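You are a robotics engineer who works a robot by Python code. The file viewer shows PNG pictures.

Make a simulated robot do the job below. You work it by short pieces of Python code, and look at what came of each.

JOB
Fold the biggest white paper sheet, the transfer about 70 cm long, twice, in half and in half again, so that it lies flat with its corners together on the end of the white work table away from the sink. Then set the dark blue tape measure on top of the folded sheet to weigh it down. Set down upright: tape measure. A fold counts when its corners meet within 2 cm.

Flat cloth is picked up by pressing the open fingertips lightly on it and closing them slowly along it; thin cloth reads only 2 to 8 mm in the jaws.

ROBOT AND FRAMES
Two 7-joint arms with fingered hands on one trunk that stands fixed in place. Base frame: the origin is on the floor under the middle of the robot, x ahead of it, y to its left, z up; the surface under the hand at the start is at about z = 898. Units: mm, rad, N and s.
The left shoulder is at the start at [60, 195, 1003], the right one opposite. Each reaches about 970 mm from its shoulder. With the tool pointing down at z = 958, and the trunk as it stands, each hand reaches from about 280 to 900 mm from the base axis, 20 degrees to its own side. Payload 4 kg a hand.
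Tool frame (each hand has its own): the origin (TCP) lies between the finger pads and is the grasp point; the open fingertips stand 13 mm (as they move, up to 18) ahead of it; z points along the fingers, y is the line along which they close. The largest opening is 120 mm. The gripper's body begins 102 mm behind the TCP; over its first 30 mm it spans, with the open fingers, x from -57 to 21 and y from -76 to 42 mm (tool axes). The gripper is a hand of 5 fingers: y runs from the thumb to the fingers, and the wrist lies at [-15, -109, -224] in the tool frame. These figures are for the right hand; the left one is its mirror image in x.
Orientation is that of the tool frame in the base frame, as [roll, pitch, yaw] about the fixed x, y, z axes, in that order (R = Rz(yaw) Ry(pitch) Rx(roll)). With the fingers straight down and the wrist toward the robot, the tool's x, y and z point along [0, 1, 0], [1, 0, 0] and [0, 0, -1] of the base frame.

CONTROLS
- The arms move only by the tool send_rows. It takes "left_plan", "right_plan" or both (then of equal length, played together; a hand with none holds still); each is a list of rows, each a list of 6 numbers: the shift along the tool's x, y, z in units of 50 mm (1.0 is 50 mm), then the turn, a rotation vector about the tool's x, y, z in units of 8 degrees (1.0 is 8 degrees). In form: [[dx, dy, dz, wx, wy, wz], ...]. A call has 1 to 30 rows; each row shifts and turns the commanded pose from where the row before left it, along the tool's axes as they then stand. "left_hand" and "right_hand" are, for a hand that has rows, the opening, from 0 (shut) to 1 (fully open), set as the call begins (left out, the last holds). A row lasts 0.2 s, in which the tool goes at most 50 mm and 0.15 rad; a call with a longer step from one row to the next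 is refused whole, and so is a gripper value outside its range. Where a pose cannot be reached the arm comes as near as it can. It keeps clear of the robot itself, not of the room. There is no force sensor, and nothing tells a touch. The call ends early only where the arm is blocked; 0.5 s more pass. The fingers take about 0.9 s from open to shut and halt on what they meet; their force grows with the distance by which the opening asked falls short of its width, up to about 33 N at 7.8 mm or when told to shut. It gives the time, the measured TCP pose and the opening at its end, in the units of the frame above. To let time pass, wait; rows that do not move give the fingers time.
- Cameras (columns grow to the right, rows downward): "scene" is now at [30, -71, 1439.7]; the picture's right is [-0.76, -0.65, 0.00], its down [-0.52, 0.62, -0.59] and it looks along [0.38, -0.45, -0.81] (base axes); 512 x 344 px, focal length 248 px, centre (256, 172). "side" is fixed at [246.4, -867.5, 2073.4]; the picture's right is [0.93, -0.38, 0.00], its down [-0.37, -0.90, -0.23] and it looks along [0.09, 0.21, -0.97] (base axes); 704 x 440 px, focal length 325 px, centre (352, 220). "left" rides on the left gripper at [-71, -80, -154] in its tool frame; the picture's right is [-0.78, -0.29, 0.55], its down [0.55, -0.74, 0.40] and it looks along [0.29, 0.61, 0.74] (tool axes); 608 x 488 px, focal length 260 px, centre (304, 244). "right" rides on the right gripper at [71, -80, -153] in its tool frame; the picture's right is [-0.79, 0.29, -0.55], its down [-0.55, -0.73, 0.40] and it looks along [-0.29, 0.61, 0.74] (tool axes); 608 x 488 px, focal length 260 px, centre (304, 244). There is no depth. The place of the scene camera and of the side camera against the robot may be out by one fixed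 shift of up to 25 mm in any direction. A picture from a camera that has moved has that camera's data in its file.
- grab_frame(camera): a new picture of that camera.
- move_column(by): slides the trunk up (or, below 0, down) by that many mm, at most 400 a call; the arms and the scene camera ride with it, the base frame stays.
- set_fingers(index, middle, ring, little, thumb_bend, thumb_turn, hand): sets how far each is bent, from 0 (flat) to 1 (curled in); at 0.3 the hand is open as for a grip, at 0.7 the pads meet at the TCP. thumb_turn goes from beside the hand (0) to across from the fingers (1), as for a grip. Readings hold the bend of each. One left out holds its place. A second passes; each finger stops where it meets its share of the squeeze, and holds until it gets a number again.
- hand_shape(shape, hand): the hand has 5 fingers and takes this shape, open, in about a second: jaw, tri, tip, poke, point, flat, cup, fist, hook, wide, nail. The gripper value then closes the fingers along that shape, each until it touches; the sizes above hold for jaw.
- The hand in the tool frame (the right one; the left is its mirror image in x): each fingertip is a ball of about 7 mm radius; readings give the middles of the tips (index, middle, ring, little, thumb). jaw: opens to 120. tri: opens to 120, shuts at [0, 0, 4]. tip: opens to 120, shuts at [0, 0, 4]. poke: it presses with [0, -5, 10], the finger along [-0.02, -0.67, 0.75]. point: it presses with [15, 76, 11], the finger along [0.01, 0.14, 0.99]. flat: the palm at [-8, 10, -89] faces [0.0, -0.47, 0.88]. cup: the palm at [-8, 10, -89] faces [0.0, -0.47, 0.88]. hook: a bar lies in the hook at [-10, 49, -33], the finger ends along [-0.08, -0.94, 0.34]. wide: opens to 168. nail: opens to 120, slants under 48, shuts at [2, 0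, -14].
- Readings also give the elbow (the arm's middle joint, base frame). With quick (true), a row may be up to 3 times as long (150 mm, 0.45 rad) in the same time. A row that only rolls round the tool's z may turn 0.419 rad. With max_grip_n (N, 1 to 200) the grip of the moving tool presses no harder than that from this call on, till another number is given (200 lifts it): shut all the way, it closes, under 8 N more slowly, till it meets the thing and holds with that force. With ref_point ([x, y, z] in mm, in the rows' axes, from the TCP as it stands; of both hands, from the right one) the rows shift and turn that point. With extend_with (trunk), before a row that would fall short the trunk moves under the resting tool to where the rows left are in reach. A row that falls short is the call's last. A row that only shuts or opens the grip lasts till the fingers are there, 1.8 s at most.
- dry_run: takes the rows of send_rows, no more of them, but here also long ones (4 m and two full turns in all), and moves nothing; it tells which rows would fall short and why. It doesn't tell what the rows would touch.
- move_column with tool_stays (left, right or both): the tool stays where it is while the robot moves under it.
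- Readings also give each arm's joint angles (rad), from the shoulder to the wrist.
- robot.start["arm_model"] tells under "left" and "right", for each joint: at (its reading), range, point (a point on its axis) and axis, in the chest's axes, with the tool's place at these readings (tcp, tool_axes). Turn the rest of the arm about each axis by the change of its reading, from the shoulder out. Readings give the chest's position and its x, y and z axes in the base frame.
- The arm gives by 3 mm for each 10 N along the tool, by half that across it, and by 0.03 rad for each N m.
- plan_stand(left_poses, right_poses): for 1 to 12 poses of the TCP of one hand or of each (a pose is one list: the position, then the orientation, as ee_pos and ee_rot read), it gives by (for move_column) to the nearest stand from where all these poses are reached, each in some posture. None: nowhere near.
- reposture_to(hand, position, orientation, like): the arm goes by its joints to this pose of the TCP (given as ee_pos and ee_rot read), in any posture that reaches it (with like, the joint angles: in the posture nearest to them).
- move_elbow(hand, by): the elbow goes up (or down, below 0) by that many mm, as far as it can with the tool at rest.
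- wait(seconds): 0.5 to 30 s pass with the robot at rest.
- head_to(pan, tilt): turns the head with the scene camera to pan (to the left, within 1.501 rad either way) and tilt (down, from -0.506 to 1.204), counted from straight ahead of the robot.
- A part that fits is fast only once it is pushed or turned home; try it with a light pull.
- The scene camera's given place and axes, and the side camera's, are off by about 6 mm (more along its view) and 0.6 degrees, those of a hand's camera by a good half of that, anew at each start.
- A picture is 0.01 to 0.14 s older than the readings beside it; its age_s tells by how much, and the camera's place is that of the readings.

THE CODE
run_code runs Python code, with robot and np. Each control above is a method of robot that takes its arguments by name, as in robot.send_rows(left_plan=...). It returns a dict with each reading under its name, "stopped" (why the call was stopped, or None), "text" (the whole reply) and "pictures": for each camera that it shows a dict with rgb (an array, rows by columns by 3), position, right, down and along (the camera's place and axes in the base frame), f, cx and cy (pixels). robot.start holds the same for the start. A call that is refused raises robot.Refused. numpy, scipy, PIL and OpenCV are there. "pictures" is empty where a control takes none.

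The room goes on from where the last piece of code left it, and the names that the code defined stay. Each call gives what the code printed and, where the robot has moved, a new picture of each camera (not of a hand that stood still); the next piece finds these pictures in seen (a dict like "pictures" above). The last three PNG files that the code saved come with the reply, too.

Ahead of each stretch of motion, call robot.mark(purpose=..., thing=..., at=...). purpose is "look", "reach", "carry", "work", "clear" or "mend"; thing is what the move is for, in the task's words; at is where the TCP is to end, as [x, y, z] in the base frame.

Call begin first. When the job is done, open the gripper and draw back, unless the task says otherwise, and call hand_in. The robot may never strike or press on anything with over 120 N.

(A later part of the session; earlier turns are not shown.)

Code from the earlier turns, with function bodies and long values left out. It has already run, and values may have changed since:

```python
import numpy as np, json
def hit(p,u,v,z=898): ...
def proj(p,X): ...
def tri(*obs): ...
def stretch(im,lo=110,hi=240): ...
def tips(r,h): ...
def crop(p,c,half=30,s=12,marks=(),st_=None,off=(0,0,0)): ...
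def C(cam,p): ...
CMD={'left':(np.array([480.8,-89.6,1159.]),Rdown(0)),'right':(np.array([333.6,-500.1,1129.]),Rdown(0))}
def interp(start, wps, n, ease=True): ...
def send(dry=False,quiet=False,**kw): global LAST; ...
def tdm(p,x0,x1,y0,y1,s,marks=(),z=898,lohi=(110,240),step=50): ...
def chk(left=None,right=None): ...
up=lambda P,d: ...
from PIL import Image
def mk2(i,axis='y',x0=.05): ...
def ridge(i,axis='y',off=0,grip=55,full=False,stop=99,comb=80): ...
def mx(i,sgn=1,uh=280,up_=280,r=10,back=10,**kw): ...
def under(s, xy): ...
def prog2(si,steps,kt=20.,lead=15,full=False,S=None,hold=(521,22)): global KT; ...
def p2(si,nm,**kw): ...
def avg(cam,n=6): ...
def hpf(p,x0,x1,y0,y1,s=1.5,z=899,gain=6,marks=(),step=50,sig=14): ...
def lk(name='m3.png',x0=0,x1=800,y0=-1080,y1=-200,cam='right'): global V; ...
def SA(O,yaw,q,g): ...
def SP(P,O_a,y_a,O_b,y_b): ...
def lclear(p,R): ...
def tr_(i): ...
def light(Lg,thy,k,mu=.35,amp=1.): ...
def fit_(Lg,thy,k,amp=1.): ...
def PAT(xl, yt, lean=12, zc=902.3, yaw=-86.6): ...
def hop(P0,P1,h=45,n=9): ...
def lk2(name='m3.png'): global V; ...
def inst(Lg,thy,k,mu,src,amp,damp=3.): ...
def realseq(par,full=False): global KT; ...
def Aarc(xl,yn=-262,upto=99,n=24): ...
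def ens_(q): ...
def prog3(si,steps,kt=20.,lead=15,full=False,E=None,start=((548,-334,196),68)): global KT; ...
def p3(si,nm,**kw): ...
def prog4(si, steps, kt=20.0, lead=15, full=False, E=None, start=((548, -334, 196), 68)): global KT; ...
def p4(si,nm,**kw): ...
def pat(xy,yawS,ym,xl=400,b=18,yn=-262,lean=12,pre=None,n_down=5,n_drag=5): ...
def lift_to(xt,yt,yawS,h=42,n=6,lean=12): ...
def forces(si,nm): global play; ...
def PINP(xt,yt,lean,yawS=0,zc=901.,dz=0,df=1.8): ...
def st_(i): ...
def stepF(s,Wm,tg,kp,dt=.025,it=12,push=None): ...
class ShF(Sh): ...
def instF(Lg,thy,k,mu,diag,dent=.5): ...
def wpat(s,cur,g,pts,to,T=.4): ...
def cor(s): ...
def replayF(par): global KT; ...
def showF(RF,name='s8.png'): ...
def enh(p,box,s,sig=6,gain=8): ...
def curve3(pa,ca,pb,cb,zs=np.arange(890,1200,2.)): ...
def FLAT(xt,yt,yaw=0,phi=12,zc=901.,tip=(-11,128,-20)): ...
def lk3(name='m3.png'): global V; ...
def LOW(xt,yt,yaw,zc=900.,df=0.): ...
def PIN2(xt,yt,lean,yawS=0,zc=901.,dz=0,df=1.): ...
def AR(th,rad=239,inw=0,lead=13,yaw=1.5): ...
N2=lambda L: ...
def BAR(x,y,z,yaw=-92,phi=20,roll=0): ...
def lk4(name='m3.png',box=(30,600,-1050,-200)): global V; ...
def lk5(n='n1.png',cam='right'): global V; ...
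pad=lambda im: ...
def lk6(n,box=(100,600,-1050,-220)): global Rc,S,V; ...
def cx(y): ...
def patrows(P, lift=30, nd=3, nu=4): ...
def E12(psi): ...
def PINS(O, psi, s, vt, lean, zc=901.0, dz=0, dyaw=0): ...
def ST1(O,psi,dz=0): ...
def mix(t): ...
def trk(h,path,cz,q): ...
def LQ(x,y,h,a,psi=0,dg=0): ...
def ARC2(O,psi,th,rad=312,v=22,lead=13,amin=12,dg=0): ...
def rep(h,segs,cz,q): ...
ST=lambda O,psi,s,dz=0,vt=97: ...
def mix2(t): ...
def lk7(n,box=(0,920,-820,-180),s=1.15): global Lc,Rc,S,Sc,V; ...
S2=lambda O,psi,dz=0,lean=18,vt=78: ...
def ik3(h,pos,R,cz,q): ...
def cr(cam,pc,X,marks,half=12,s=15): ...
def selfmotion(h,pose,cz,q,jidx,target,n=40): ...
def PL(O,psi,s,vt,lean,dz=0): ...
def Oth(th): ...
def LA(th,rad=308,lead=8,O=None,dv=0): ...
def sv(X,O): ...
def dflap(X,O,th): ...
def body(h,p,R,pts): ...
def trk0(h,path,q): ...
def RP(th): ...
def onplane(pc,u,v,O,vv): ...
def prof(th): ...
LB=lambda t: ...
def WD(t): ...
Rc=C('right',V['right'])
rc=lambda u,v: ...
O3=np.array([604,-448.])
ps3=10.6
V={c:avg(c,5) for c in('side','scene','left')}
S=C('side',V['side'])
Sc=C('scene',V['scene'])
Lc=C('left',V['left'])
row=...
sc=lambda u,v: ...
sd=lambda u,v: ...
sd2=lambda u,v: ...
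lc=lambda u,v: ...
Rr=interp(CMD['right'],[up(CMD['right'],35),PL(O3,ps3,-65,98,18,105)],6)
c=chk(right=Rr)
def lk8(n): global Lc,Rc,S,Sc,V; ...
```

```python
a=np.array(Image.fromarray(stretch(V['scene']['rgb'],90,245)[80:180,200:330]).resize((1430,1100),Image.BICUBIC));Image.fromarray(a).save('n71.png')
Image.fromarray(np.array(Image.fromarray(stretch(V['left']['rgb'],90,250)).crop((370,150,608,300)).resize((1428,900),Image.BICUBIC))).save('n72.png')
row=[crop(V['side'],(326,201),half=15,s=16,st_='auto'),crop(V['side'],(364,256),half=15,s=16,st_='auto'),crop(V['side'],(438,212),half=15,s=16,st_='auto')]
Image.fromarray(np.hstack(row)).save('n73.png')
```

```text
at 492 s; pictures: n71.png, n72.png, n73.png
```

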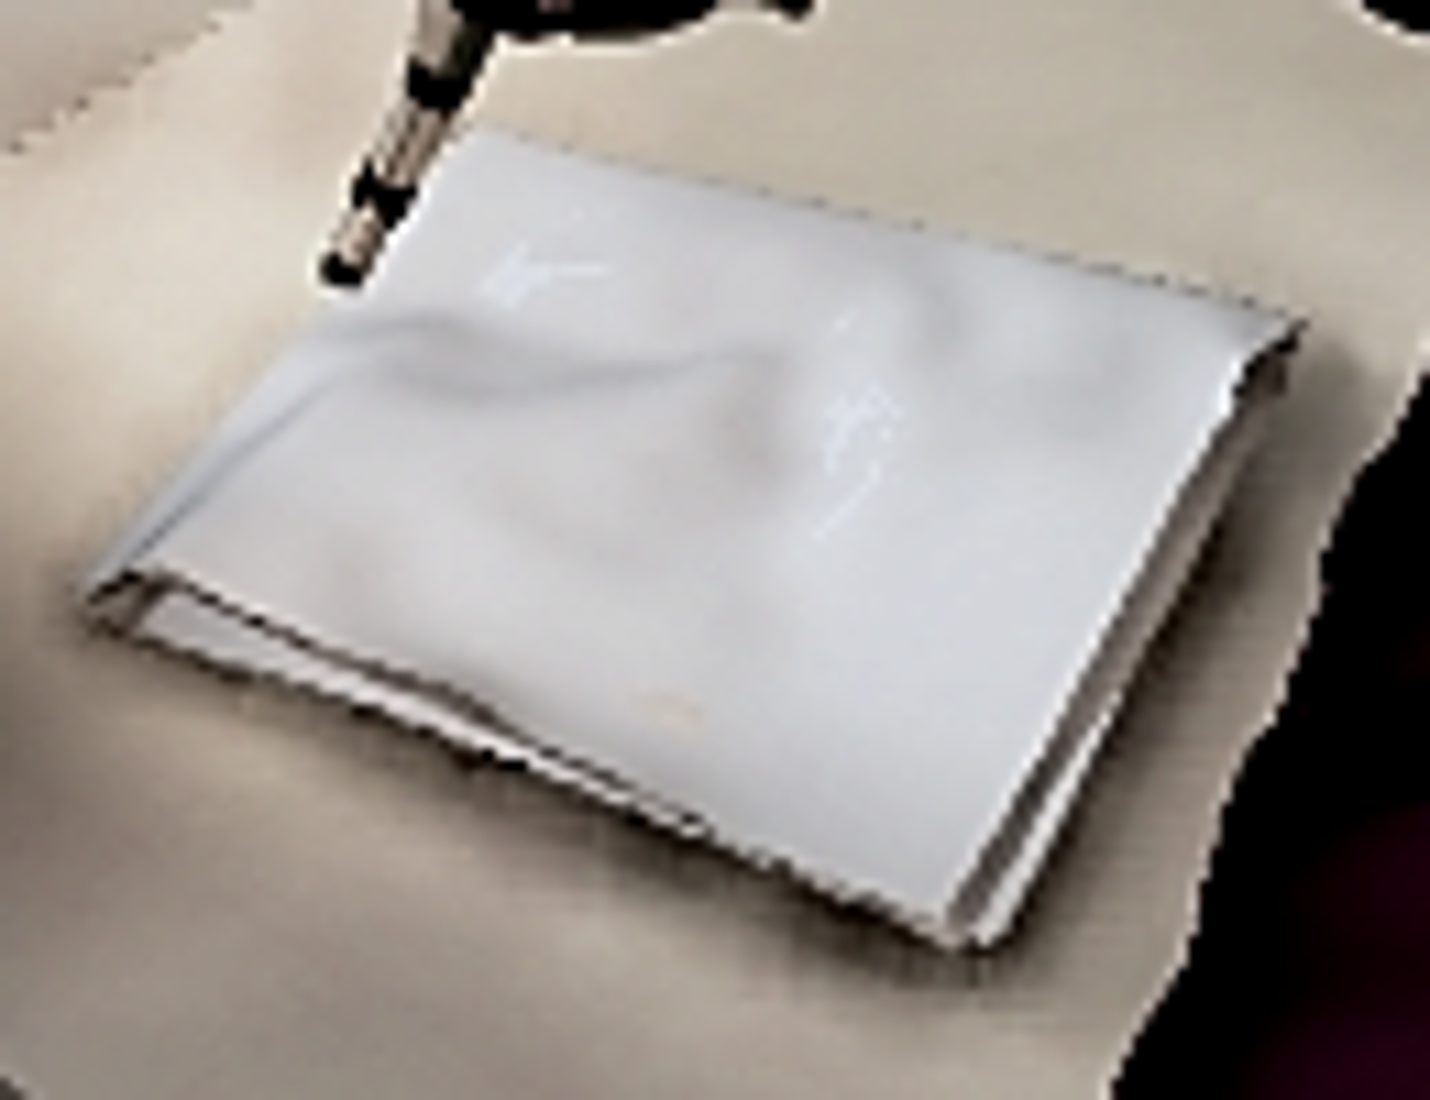

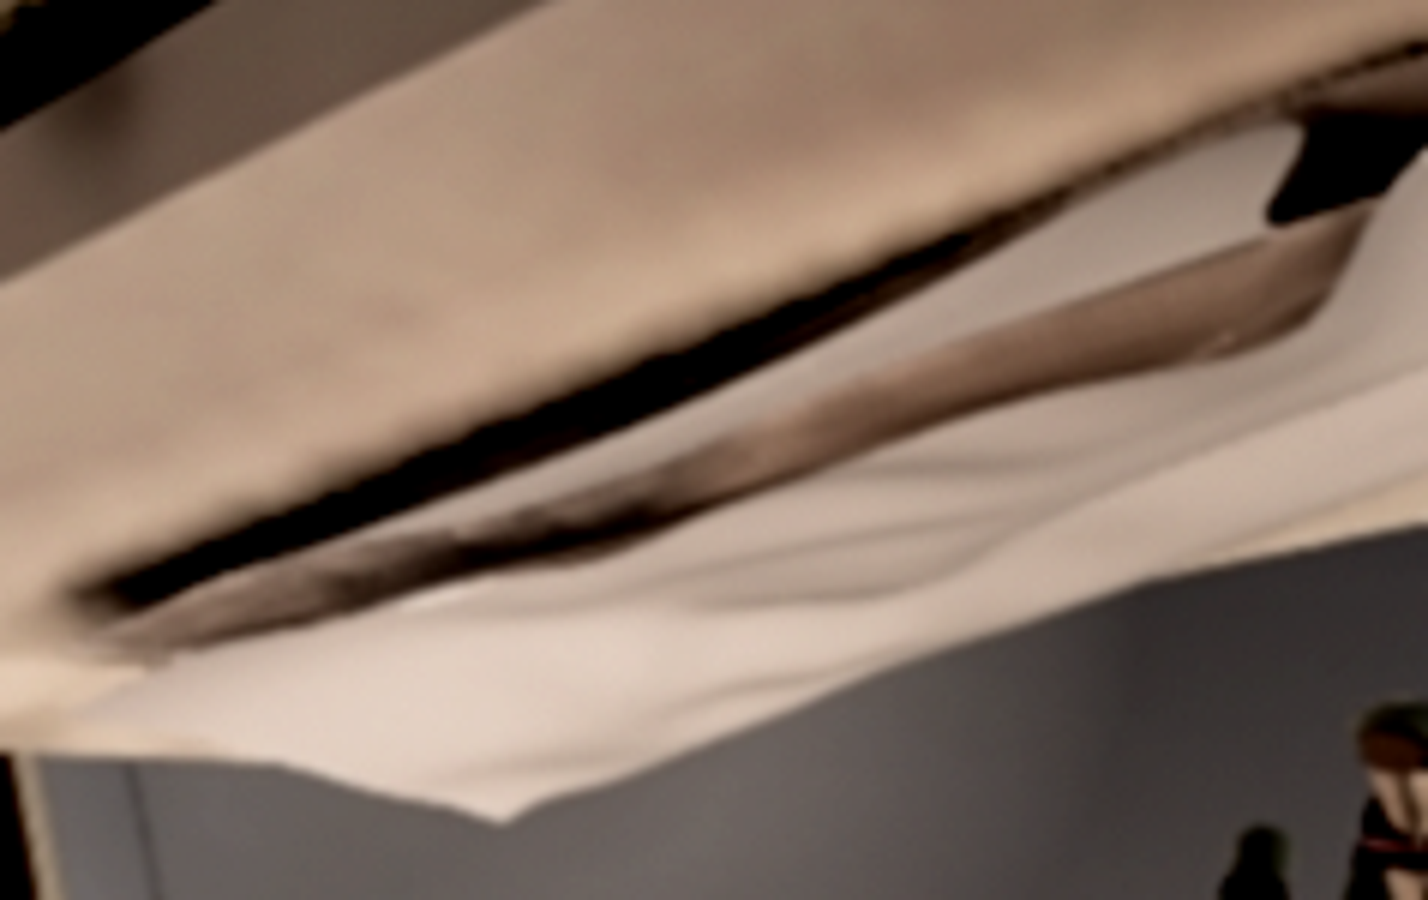

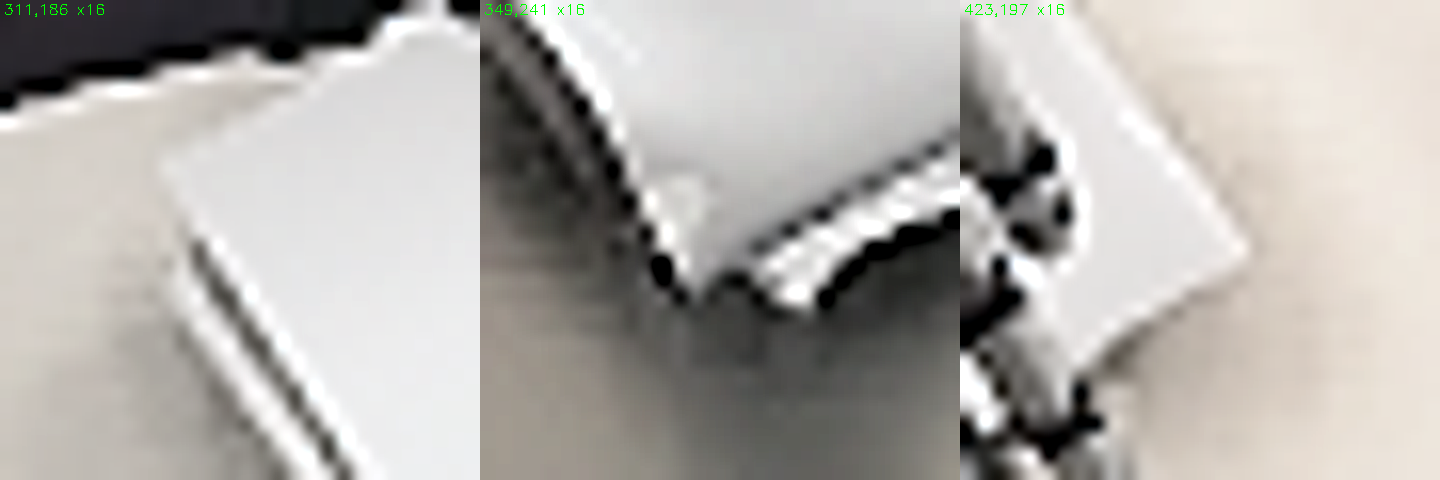

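```python
sc=lambda u,v:(Sc,200+u/11,80+v/11);sd=lambda u,v:(S,311+u/16,186+v/16);sd2=lambda u,v:(S,349+(u-480)/16,241+v/16);sd3=lambda u,v:(S,423+(u-960)/16,197+v/16);lc=lambda u,v:(Lc,370+u/6,150+v/6)
print('top',tri(sc(938,925),sd(160,165)));print('low',tri(sc(1000,955),sd(160,285)))
print('N',tri(sd2(697,297),sc(1308,325)));print('M',tri(sd3(1253,250),sc(470,125),(Rc,245,234)))
print('hump',tri(sc(150,568),lc(1305,320)));print('O',[np.round(sv(hit(*sc(78,600),z),O3)) for z in(905,920,935)])
for u,v in((70,720),(300,625),(600,560),(800,475),(1000,400),(1200,358),(1305,320),(1380,200)):print(np.round(sv(onplane(Lc,*lc(u,v)[1:],O3,0),O3)),end=' ')
print();print('skyline')
for u,v in((280,765),(500,825),(540,803),(700,748),(900,665),(1140,583)):print([np.round(sv(onplane(Lc,*lc(u,v)[1:],O3,vv),O3)).tolist() for vv in(200,265)])
```

```text
top (array([ 274.1, -508.4,  938.8]), [array([-0.1, -0.1]), array([-0.1,  0.1])])
low (array([ 263.2, -527.7,  914.1]), [array([-0.5, -0.2]), array([-0.4,  0.3])])
N (array([ 320.3, -778.2,  968. ]), [array([-0.5,  0.4]), array([-0.5, -0.2])])
M (array([ 658.8, -726. ,  918.2]), [array([ 0.4, -0.3]), array([0.1, 0. ]), array([0.9, 0.8])])
hump (array([ 567.5, -463.9,  935.4]), [array([-0.1, -0.2]), array([-1.2, -0.3])])
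O [array([-6.,  6.,  6.]), array([-16.,  -5.,  21.]), array([-27., -15.,  36.])]
[-330.    0.   44.] [-239.   -0.   37.] [-158.    0.   44.] [-114.   -0.   38.] [-79.   0.  36.] [-50.  -0.  40.] [-37.   0.  39.] [-23.   0.  23.] 
skyline
[[-408.0, 200.0, 49.0], [-457.0, 265.0, 41.0]]
[[-320.0, 200.0, 88.0], [-359.0, 265.0, 85.0]]
[[-303.0, 200.0, 83.0], [-340.0, 265.0, 79.0]]
[[-245.0, 200.0, 75.0], [-276.0, 265.0, 69.0]]
[[-183.0, 200.0, 61.0], [-207.0, 265.0, 55.0]]
[[-123.0, 200.0, 53.0], [-141.0, 265.0, 46.0]]
at 492 s; pictures: none, as the robot has not moved
```

```python
O4=np.array([601,-450.]);ps4=11.8;e1,e2=E12(ps4)
def pats(stations,lift=45,depth=-1.5,first=True):
    cur=CMD['right'];Rr=[]
    for i,(s,vt,hh) in enumerate(stations):
        q=PL(O4,ps4,s,vt,18,depth);q0=PL(O4,ps4,s,vt,18,hh)
        if i==0 and first: Rr+=interp(cur,[q0,q],6)
        else: Rr+=interp(cur,[up(cur,hh*.7),((cur[0]+q0[0])/2+[0,0,hh*.6],q[1]),q0,q],7)
        cur=q
    return Rr+[Rr[-1]]
Rr=pats([(-45,16,45),(-85,104,42),(-160,102,52)])
c=chk(right=Rr);print(c,len(Rr),max(np.linalg.norm(b[0]-a[0]) for a,b in zip([CMD['right']]+Rr,Rr)))
if c.startswith('every'):
    robot.mark(purpose='work',thing='white paper sheet, flatten the creases',at=[float(v) for v in Rr[-1][0]])
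    r=send(right=Rr);print(tips(r,'right'))
    lk8('n74.png')
```

```text
every row is in reach 21 36.61150192917798
t 496.2 stopped None chest 1165.9
right [ 477.5 -667.9  900.8] err [-1.1 -1.5  5.2] rot [-0.2  0.5 -0. ] w 144.9 elbow [68.3, -527.2, 1285.0]
[[ 496.2 -739.4  904. ]
 [ 481.3 -796.3  923.6]
 [ 457.  -790.4  920.3]
 [ 426.8 -769.2  925.5]
 [ 464.1 -582.4  905.7]]
at 497 s; pictures: scene, right, side, n74.png
```

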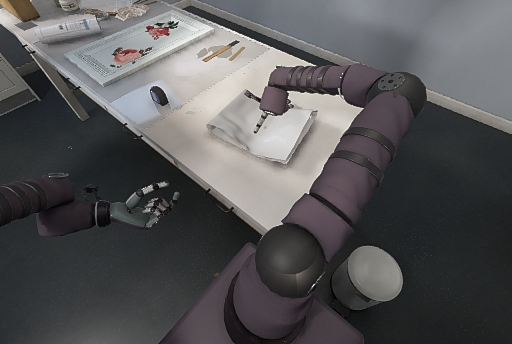

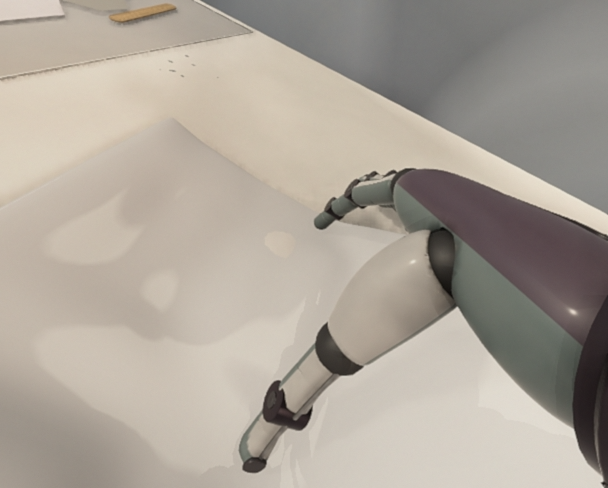

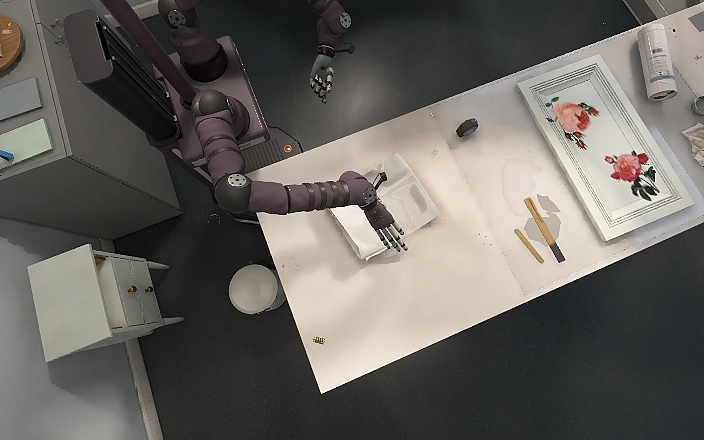

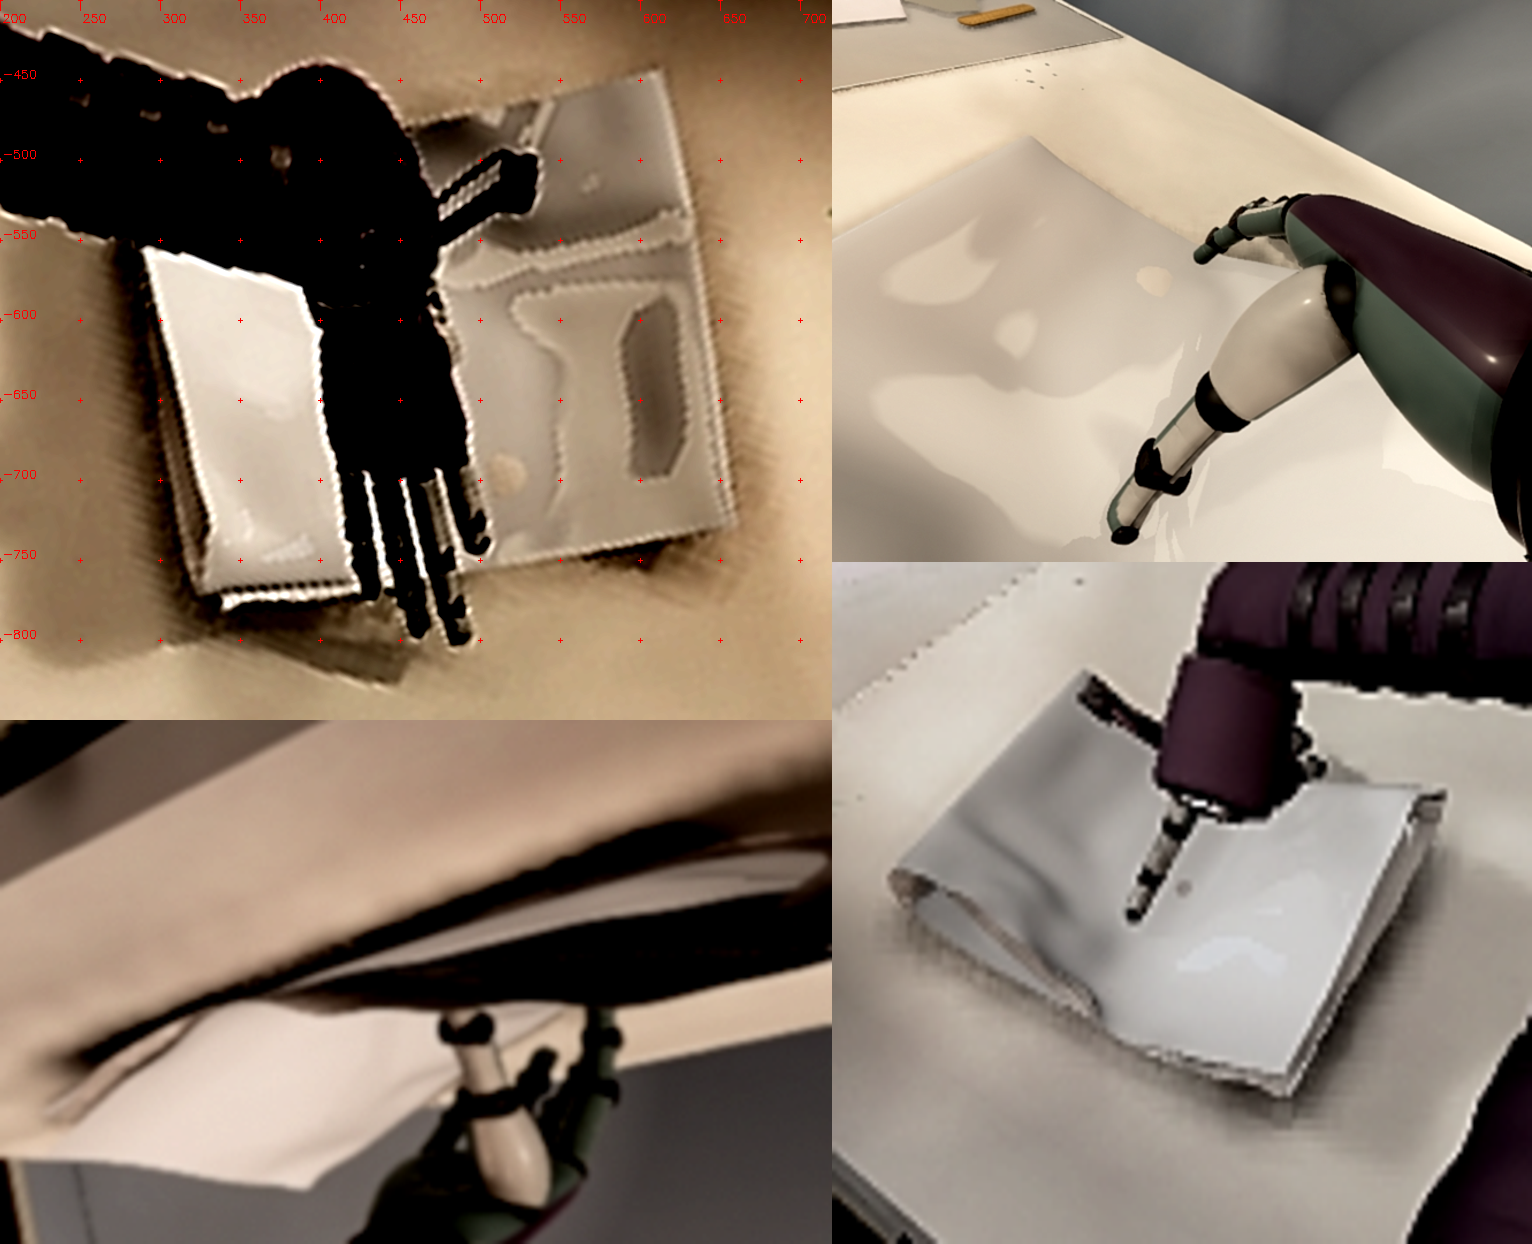

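```python
Rr=pats([(-240,102,62),(-318,100,75)],first=False)
c=chk(right=Rr);print(c,len(Rr),max(np.linalg.norm(b[0]-a[0]) for a,b in zip([CMD['right']]+Rr,Rr)))
if c.startswith('every'):
    robot.mark(purpose='work',thing='white paper sheet, flatten the creases',at=[float(v) for v in Rr[-1][0]])
    r=send(right=Rr);print(tips(r,'right'),r['right_joint angles'])
    lk8('n75.png')
```

```text
every row is in reach 15 43.70636070722429
t 500.3 stopped None chest 1166.0
right [ 323.4 -698.4  901.2] err [-0.1 -1.6  5.6] rot [-0.2  0.4 -0. ] w 145.2 elbow [-39.2, -497.9, 1326.4]
[[ 342.1 -769.9  904.3]
 [ 327.3 -826.8  924. ]
 [ 302.9 -820.9  920.8]
 [ 272.7 -799.7  926. ]
 [ 310.1 -612.9  906.1]] [-1.009, -0.745, -1.848, 1.881, 1.061, -0.559, -1.3]
at 500 s; pictures: scene, right, side, n75.png
```

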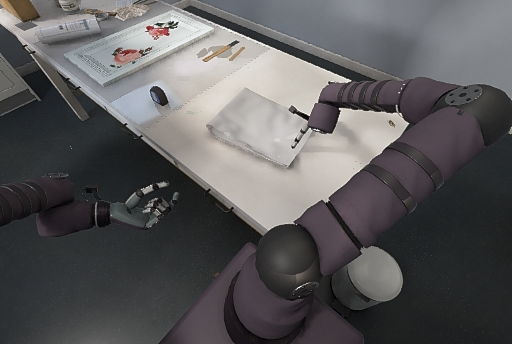

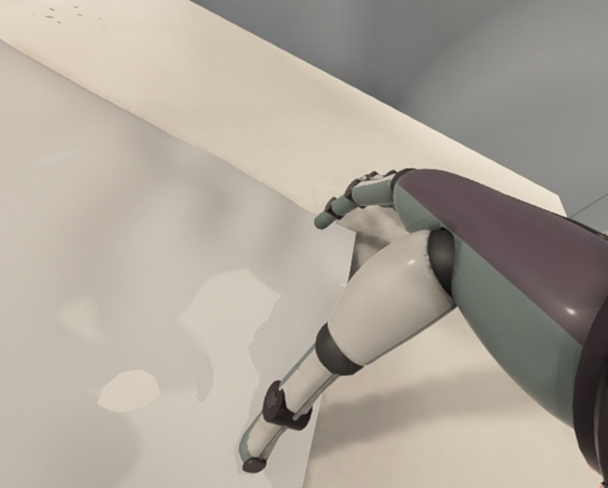

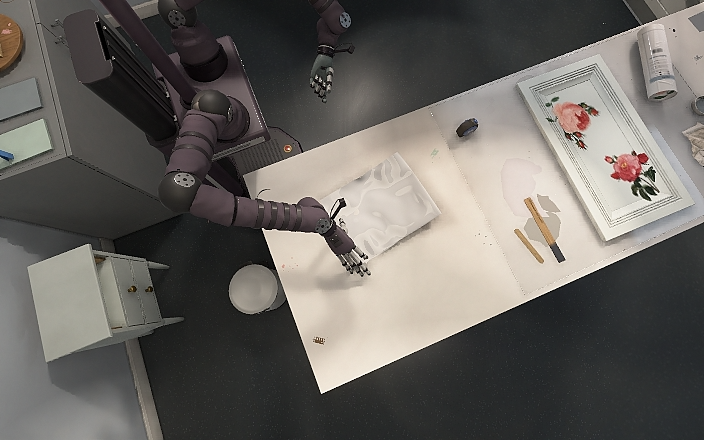

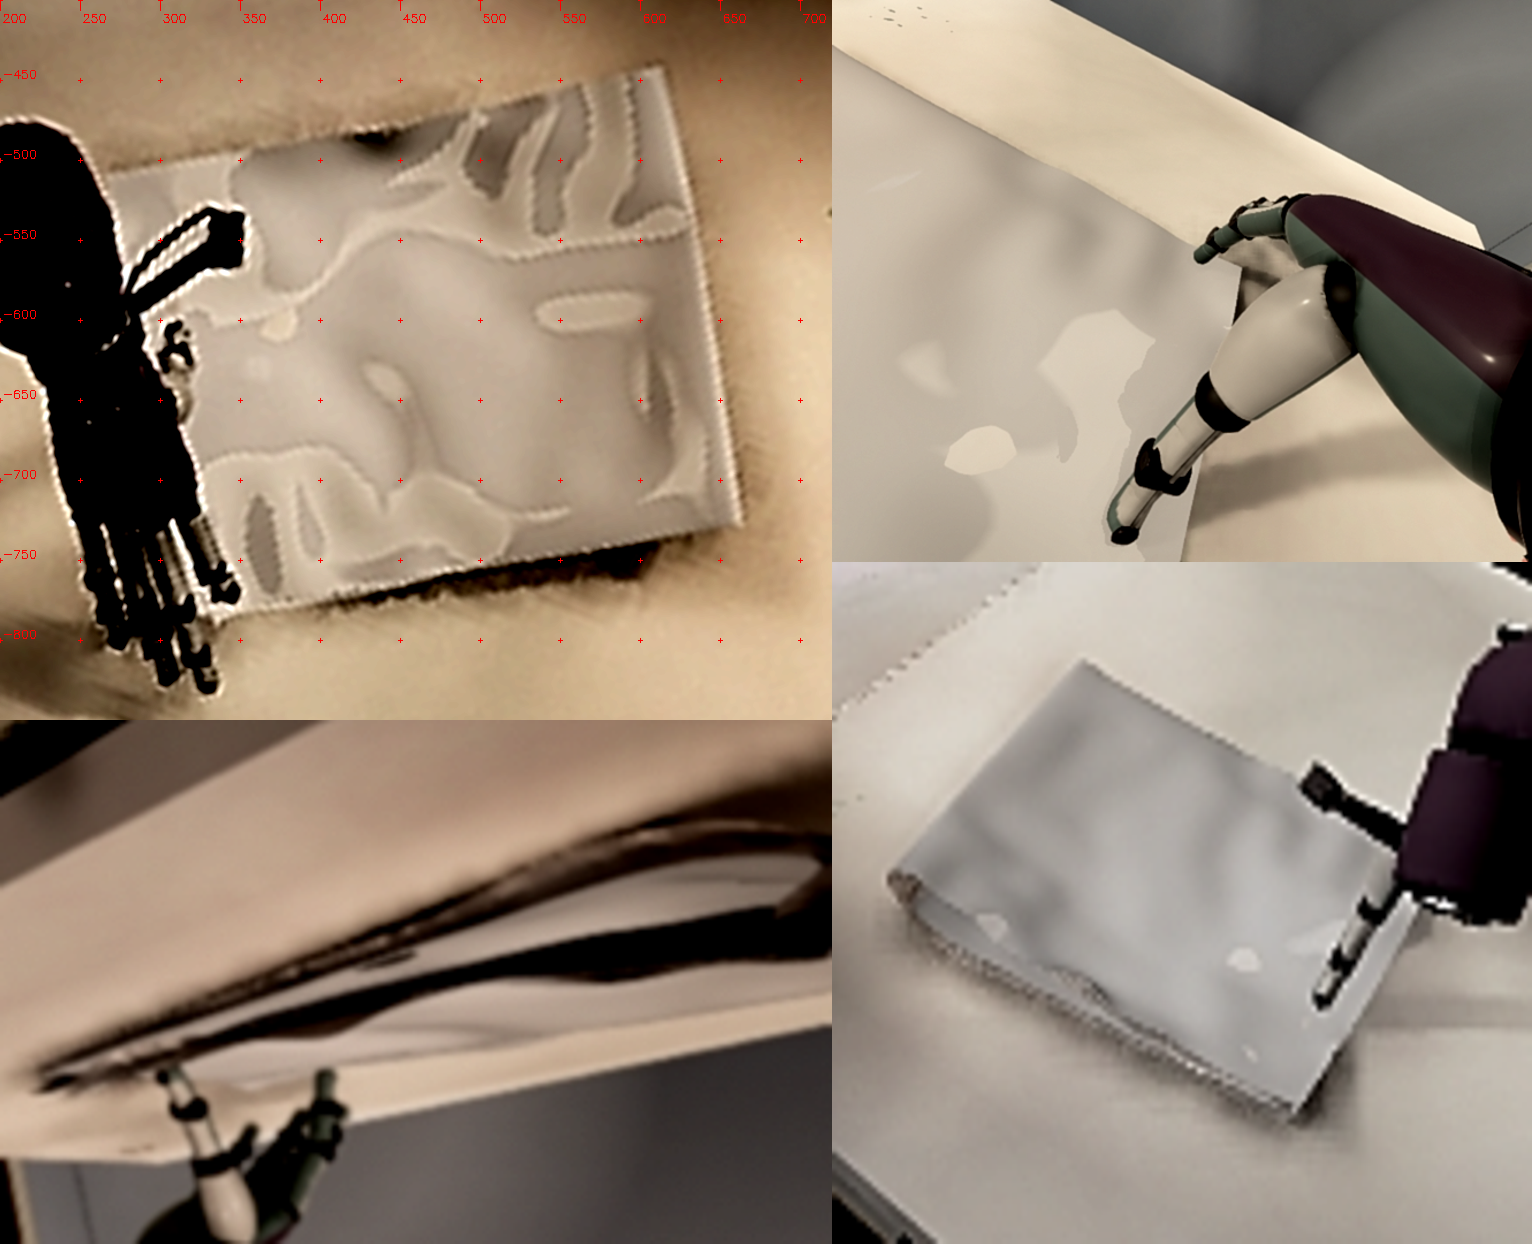

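```python
a=np.array(Image.fromarray(stretch(V['scene']['rgb'],90,245)[80:180,200:330]).resize((1430,1100),Image.BICUBIC));Image.fromarray(a).save('n76.png')
Image.fromarray(np.array(Image.fromarray(stretch(V['left']['rgb'],40,250)).crop((370,150,608,300)).resize((1428,900),Image.BICUBIC))).save('n77.png')
sc=lambda u,v:(Sc,195+(u-832)/5,70+(v-562)/5.68)
print('M',tri(sc(1082,660),(S,*proj(S,[664,-728,899]))));print('O',tri(sc(890,875),(S,*proj(S,[613,-442,899]))))
```

```text
M (array([ 649.9, -732.6,  937.6]), [array([-0., -0.]), array([-0., -0.])])
O (array([ 596.7, -460.4,  949.2]), [array([-0.1, -0. ]), array([-0.,  0.])])
at 500 s; pictures: n76.png, n77.png
```

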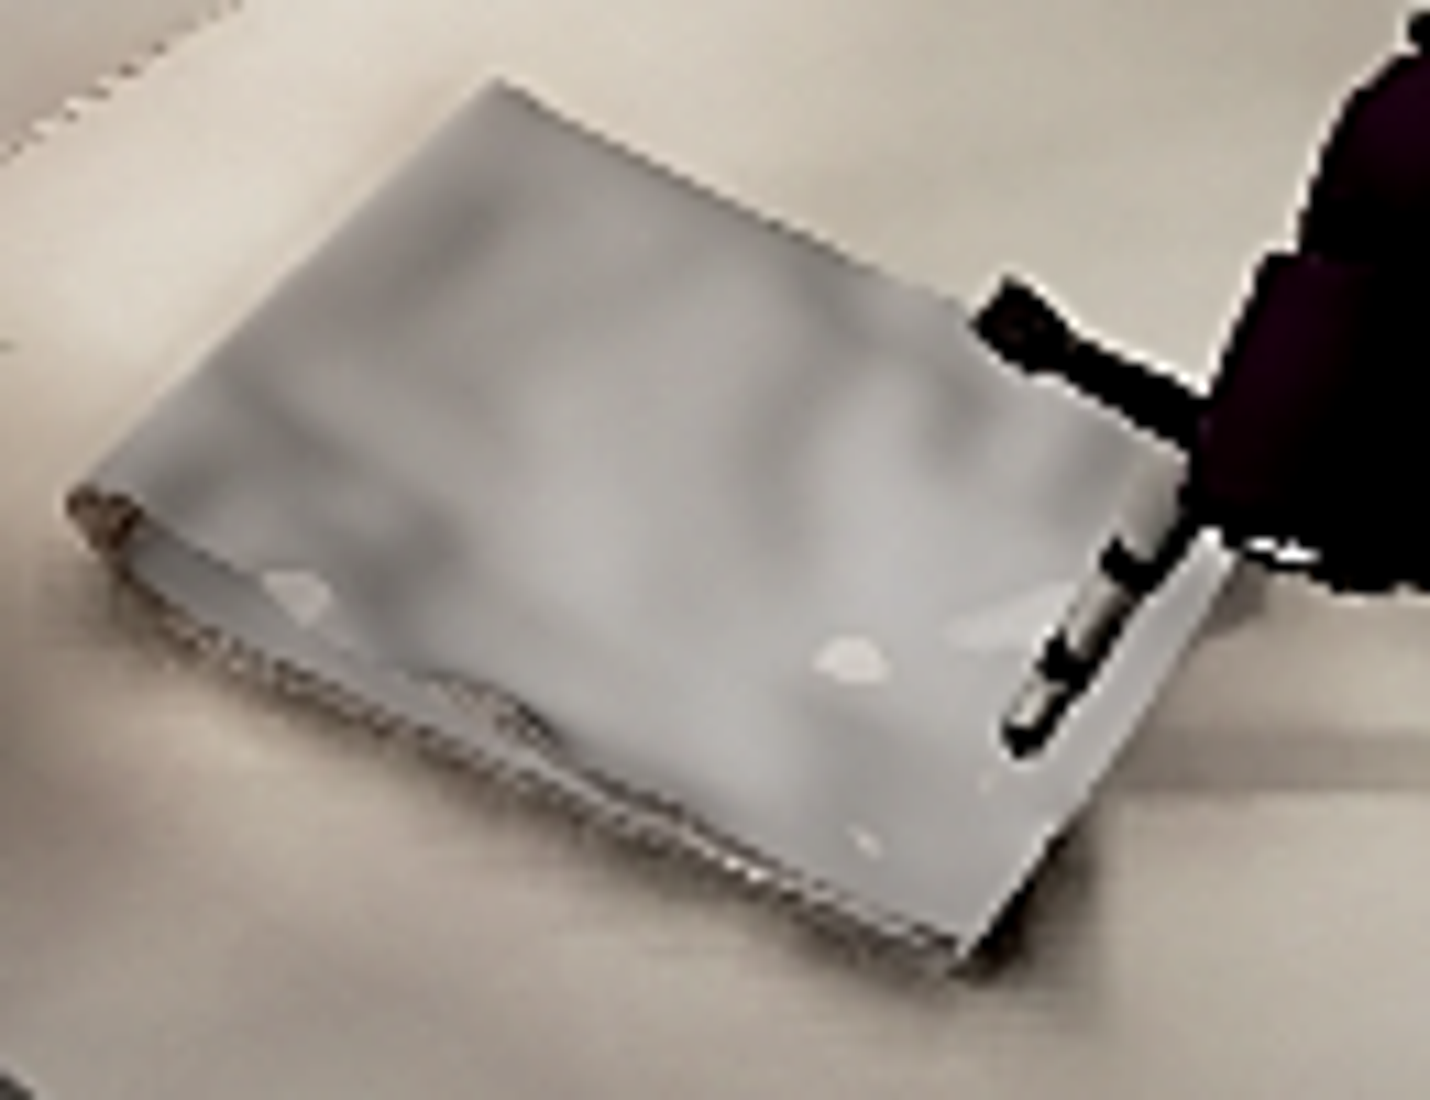

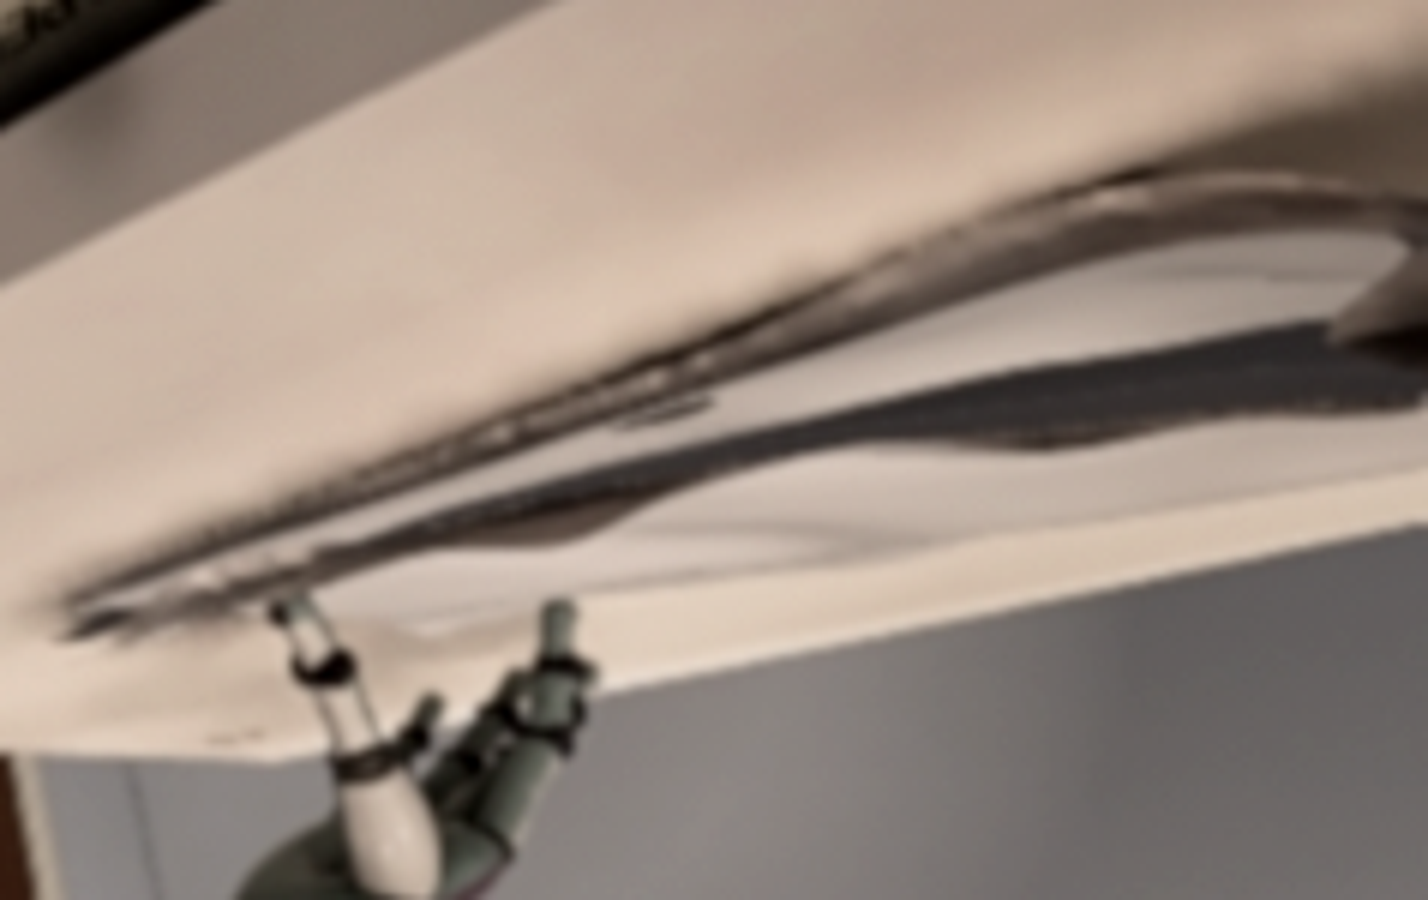

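```python
Rr=interp(CMD['right'],[up(CMD['right'],45),PL(O4,ps4,-200,85,18,115),PL(O4,ps4,-40,60,18,100)],11)
c=chk(right=Rr);print(c,max(np.linalg.norm(b[0]-a[0]) for a,b in zip([CMD['right']]+Rr,Rr)))
if c.startswith('every'):
    robot.mark(purpose='work',thing='white paper sheet, flatten the creases',at=[float(v) for v in Rr[-1][0]])
    r=send(right=Rr)
    lk8('n78.png')
```

```text
every row is in reach 46.824584033266234
t 503.7 stopped None chest 1166.8
right [ 587.5 -601.4  997.1] err [ 0.1 -0.7 -0. ] rot [0.  0.1 0. ] w 144.0 elbow [149.7, -504.4, 1318.0]
at 504 s; pictures: scene, right, side, n78.png
```

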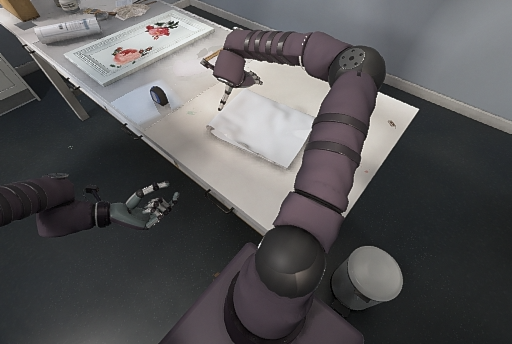

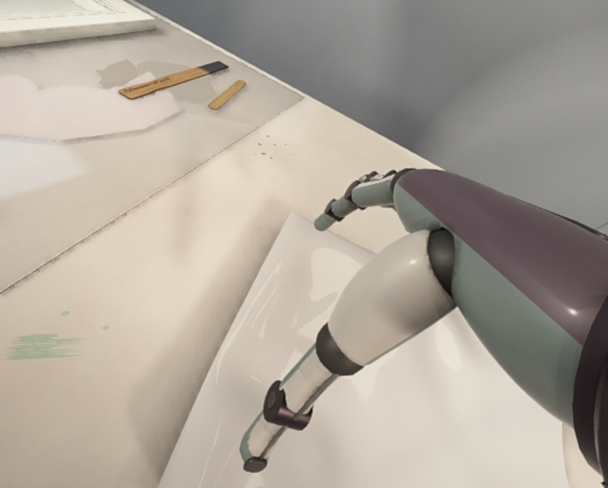

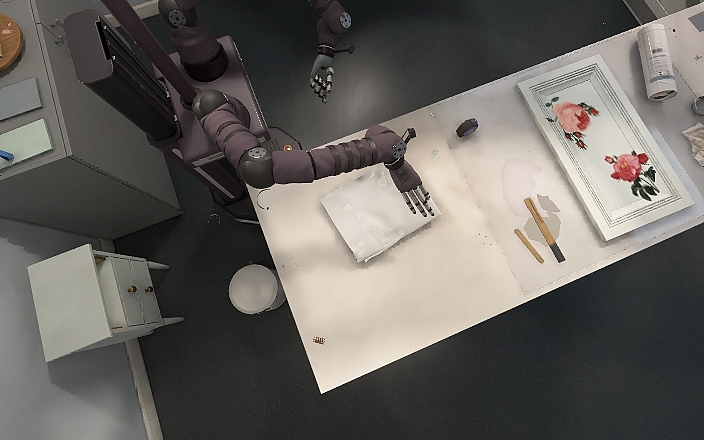

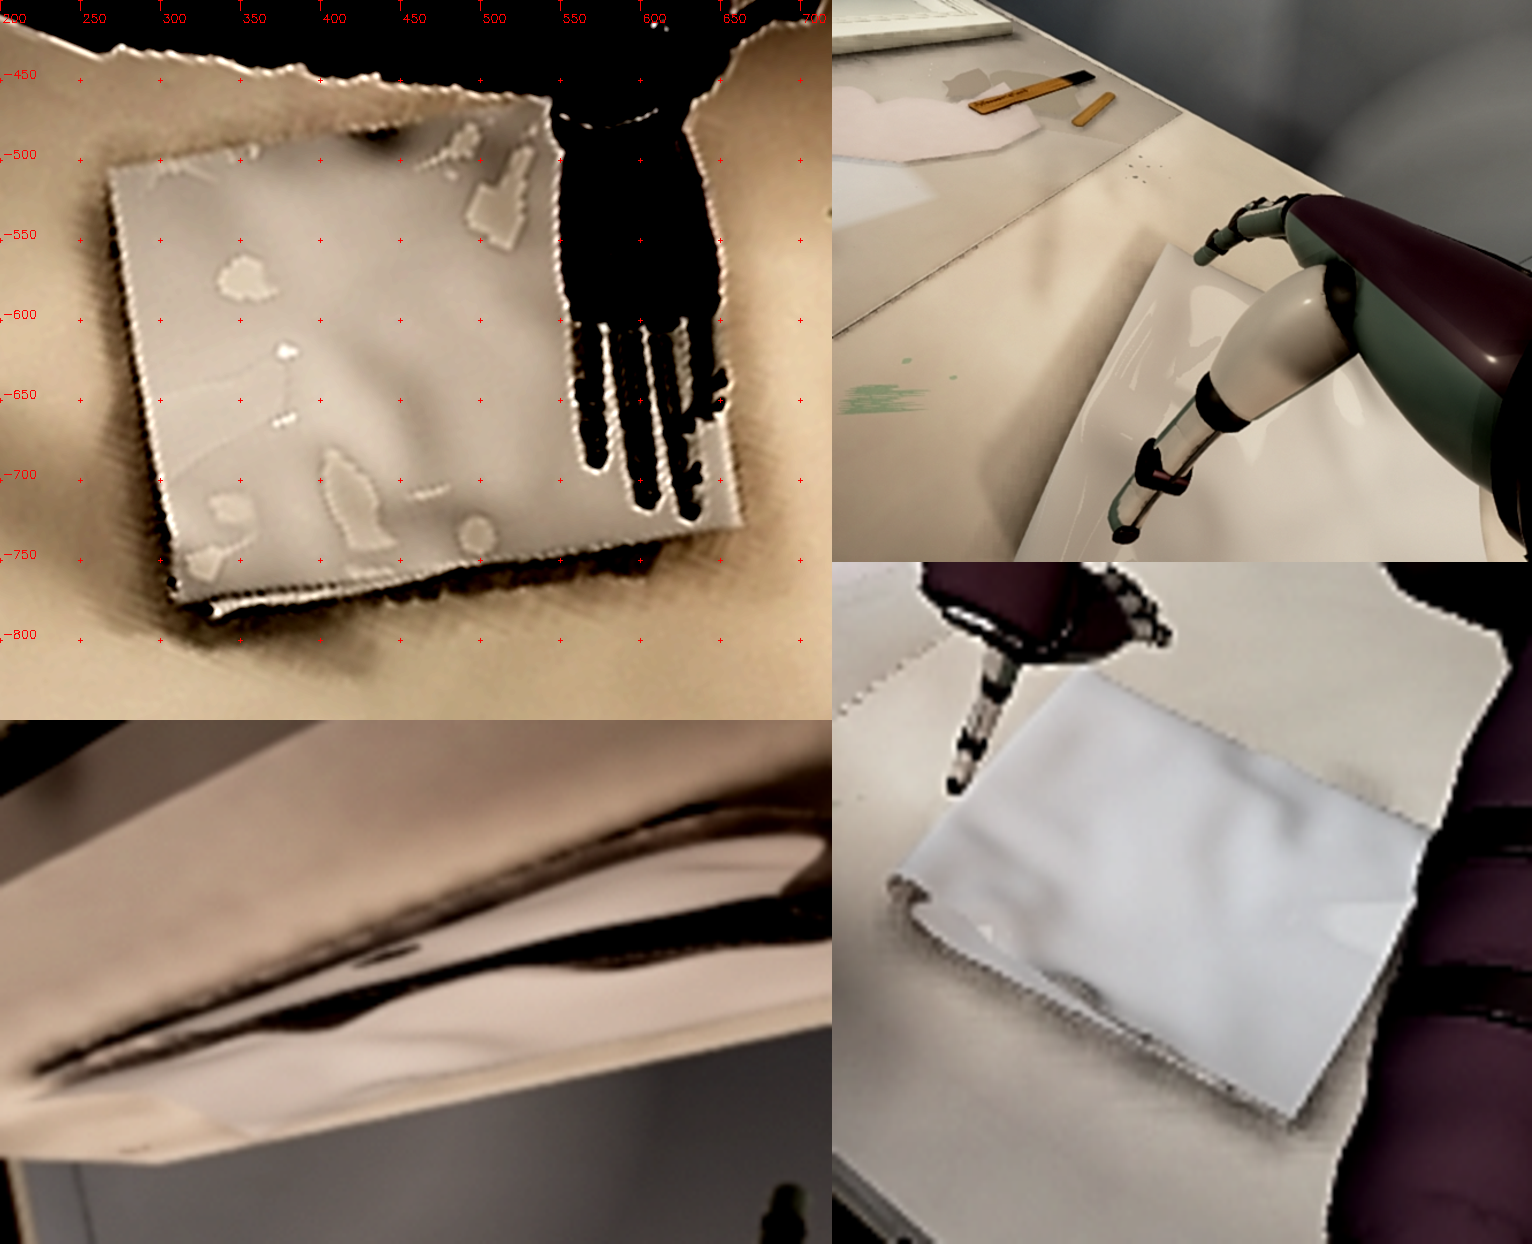

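```python
Rr=pats([(-30,104,50),(-30,60,45),(-30,17,45)],depth=-4)
c=chk(right=Rr);print(c,len(Rr),max(np.linalg.norm(b[0]-a[0]) for a,b in zip([CMD['right']]+Rr,Rr)))
if c.startswith('every'):
    robot.mark(purpose='work',thing='white paper sheet, second crease',at=[float(v) for v in Rr[-1][0]])
    r=send(right=Rr);print(tips(r,'right'),r['right_bend'])
    lk8('n79.png')
```

```text
every row is in reach 21 25.948139540796227
t 508.1 stopped None chest 1169.2
right [ 588.5 -555.3  901.8] err [0.1 1.3 8.7] rot [-0.7  0.7 -0.3] w 145.0 elbow [178.3, -511.5, 1273.9]
[[ 607.7 -627.5  905.9]
 [ 592.5 -683.4  925.7]
 [ 568.1 -677.6  922.3]
 [ 537.8 -656.5  927.2]
 [ 575.9 -470.4  906.4]] [0.26, 0.0, 0.0, 0.01, 0.0, 0.95]
at 509 s; pictures: scene, right, side, n79.png
```

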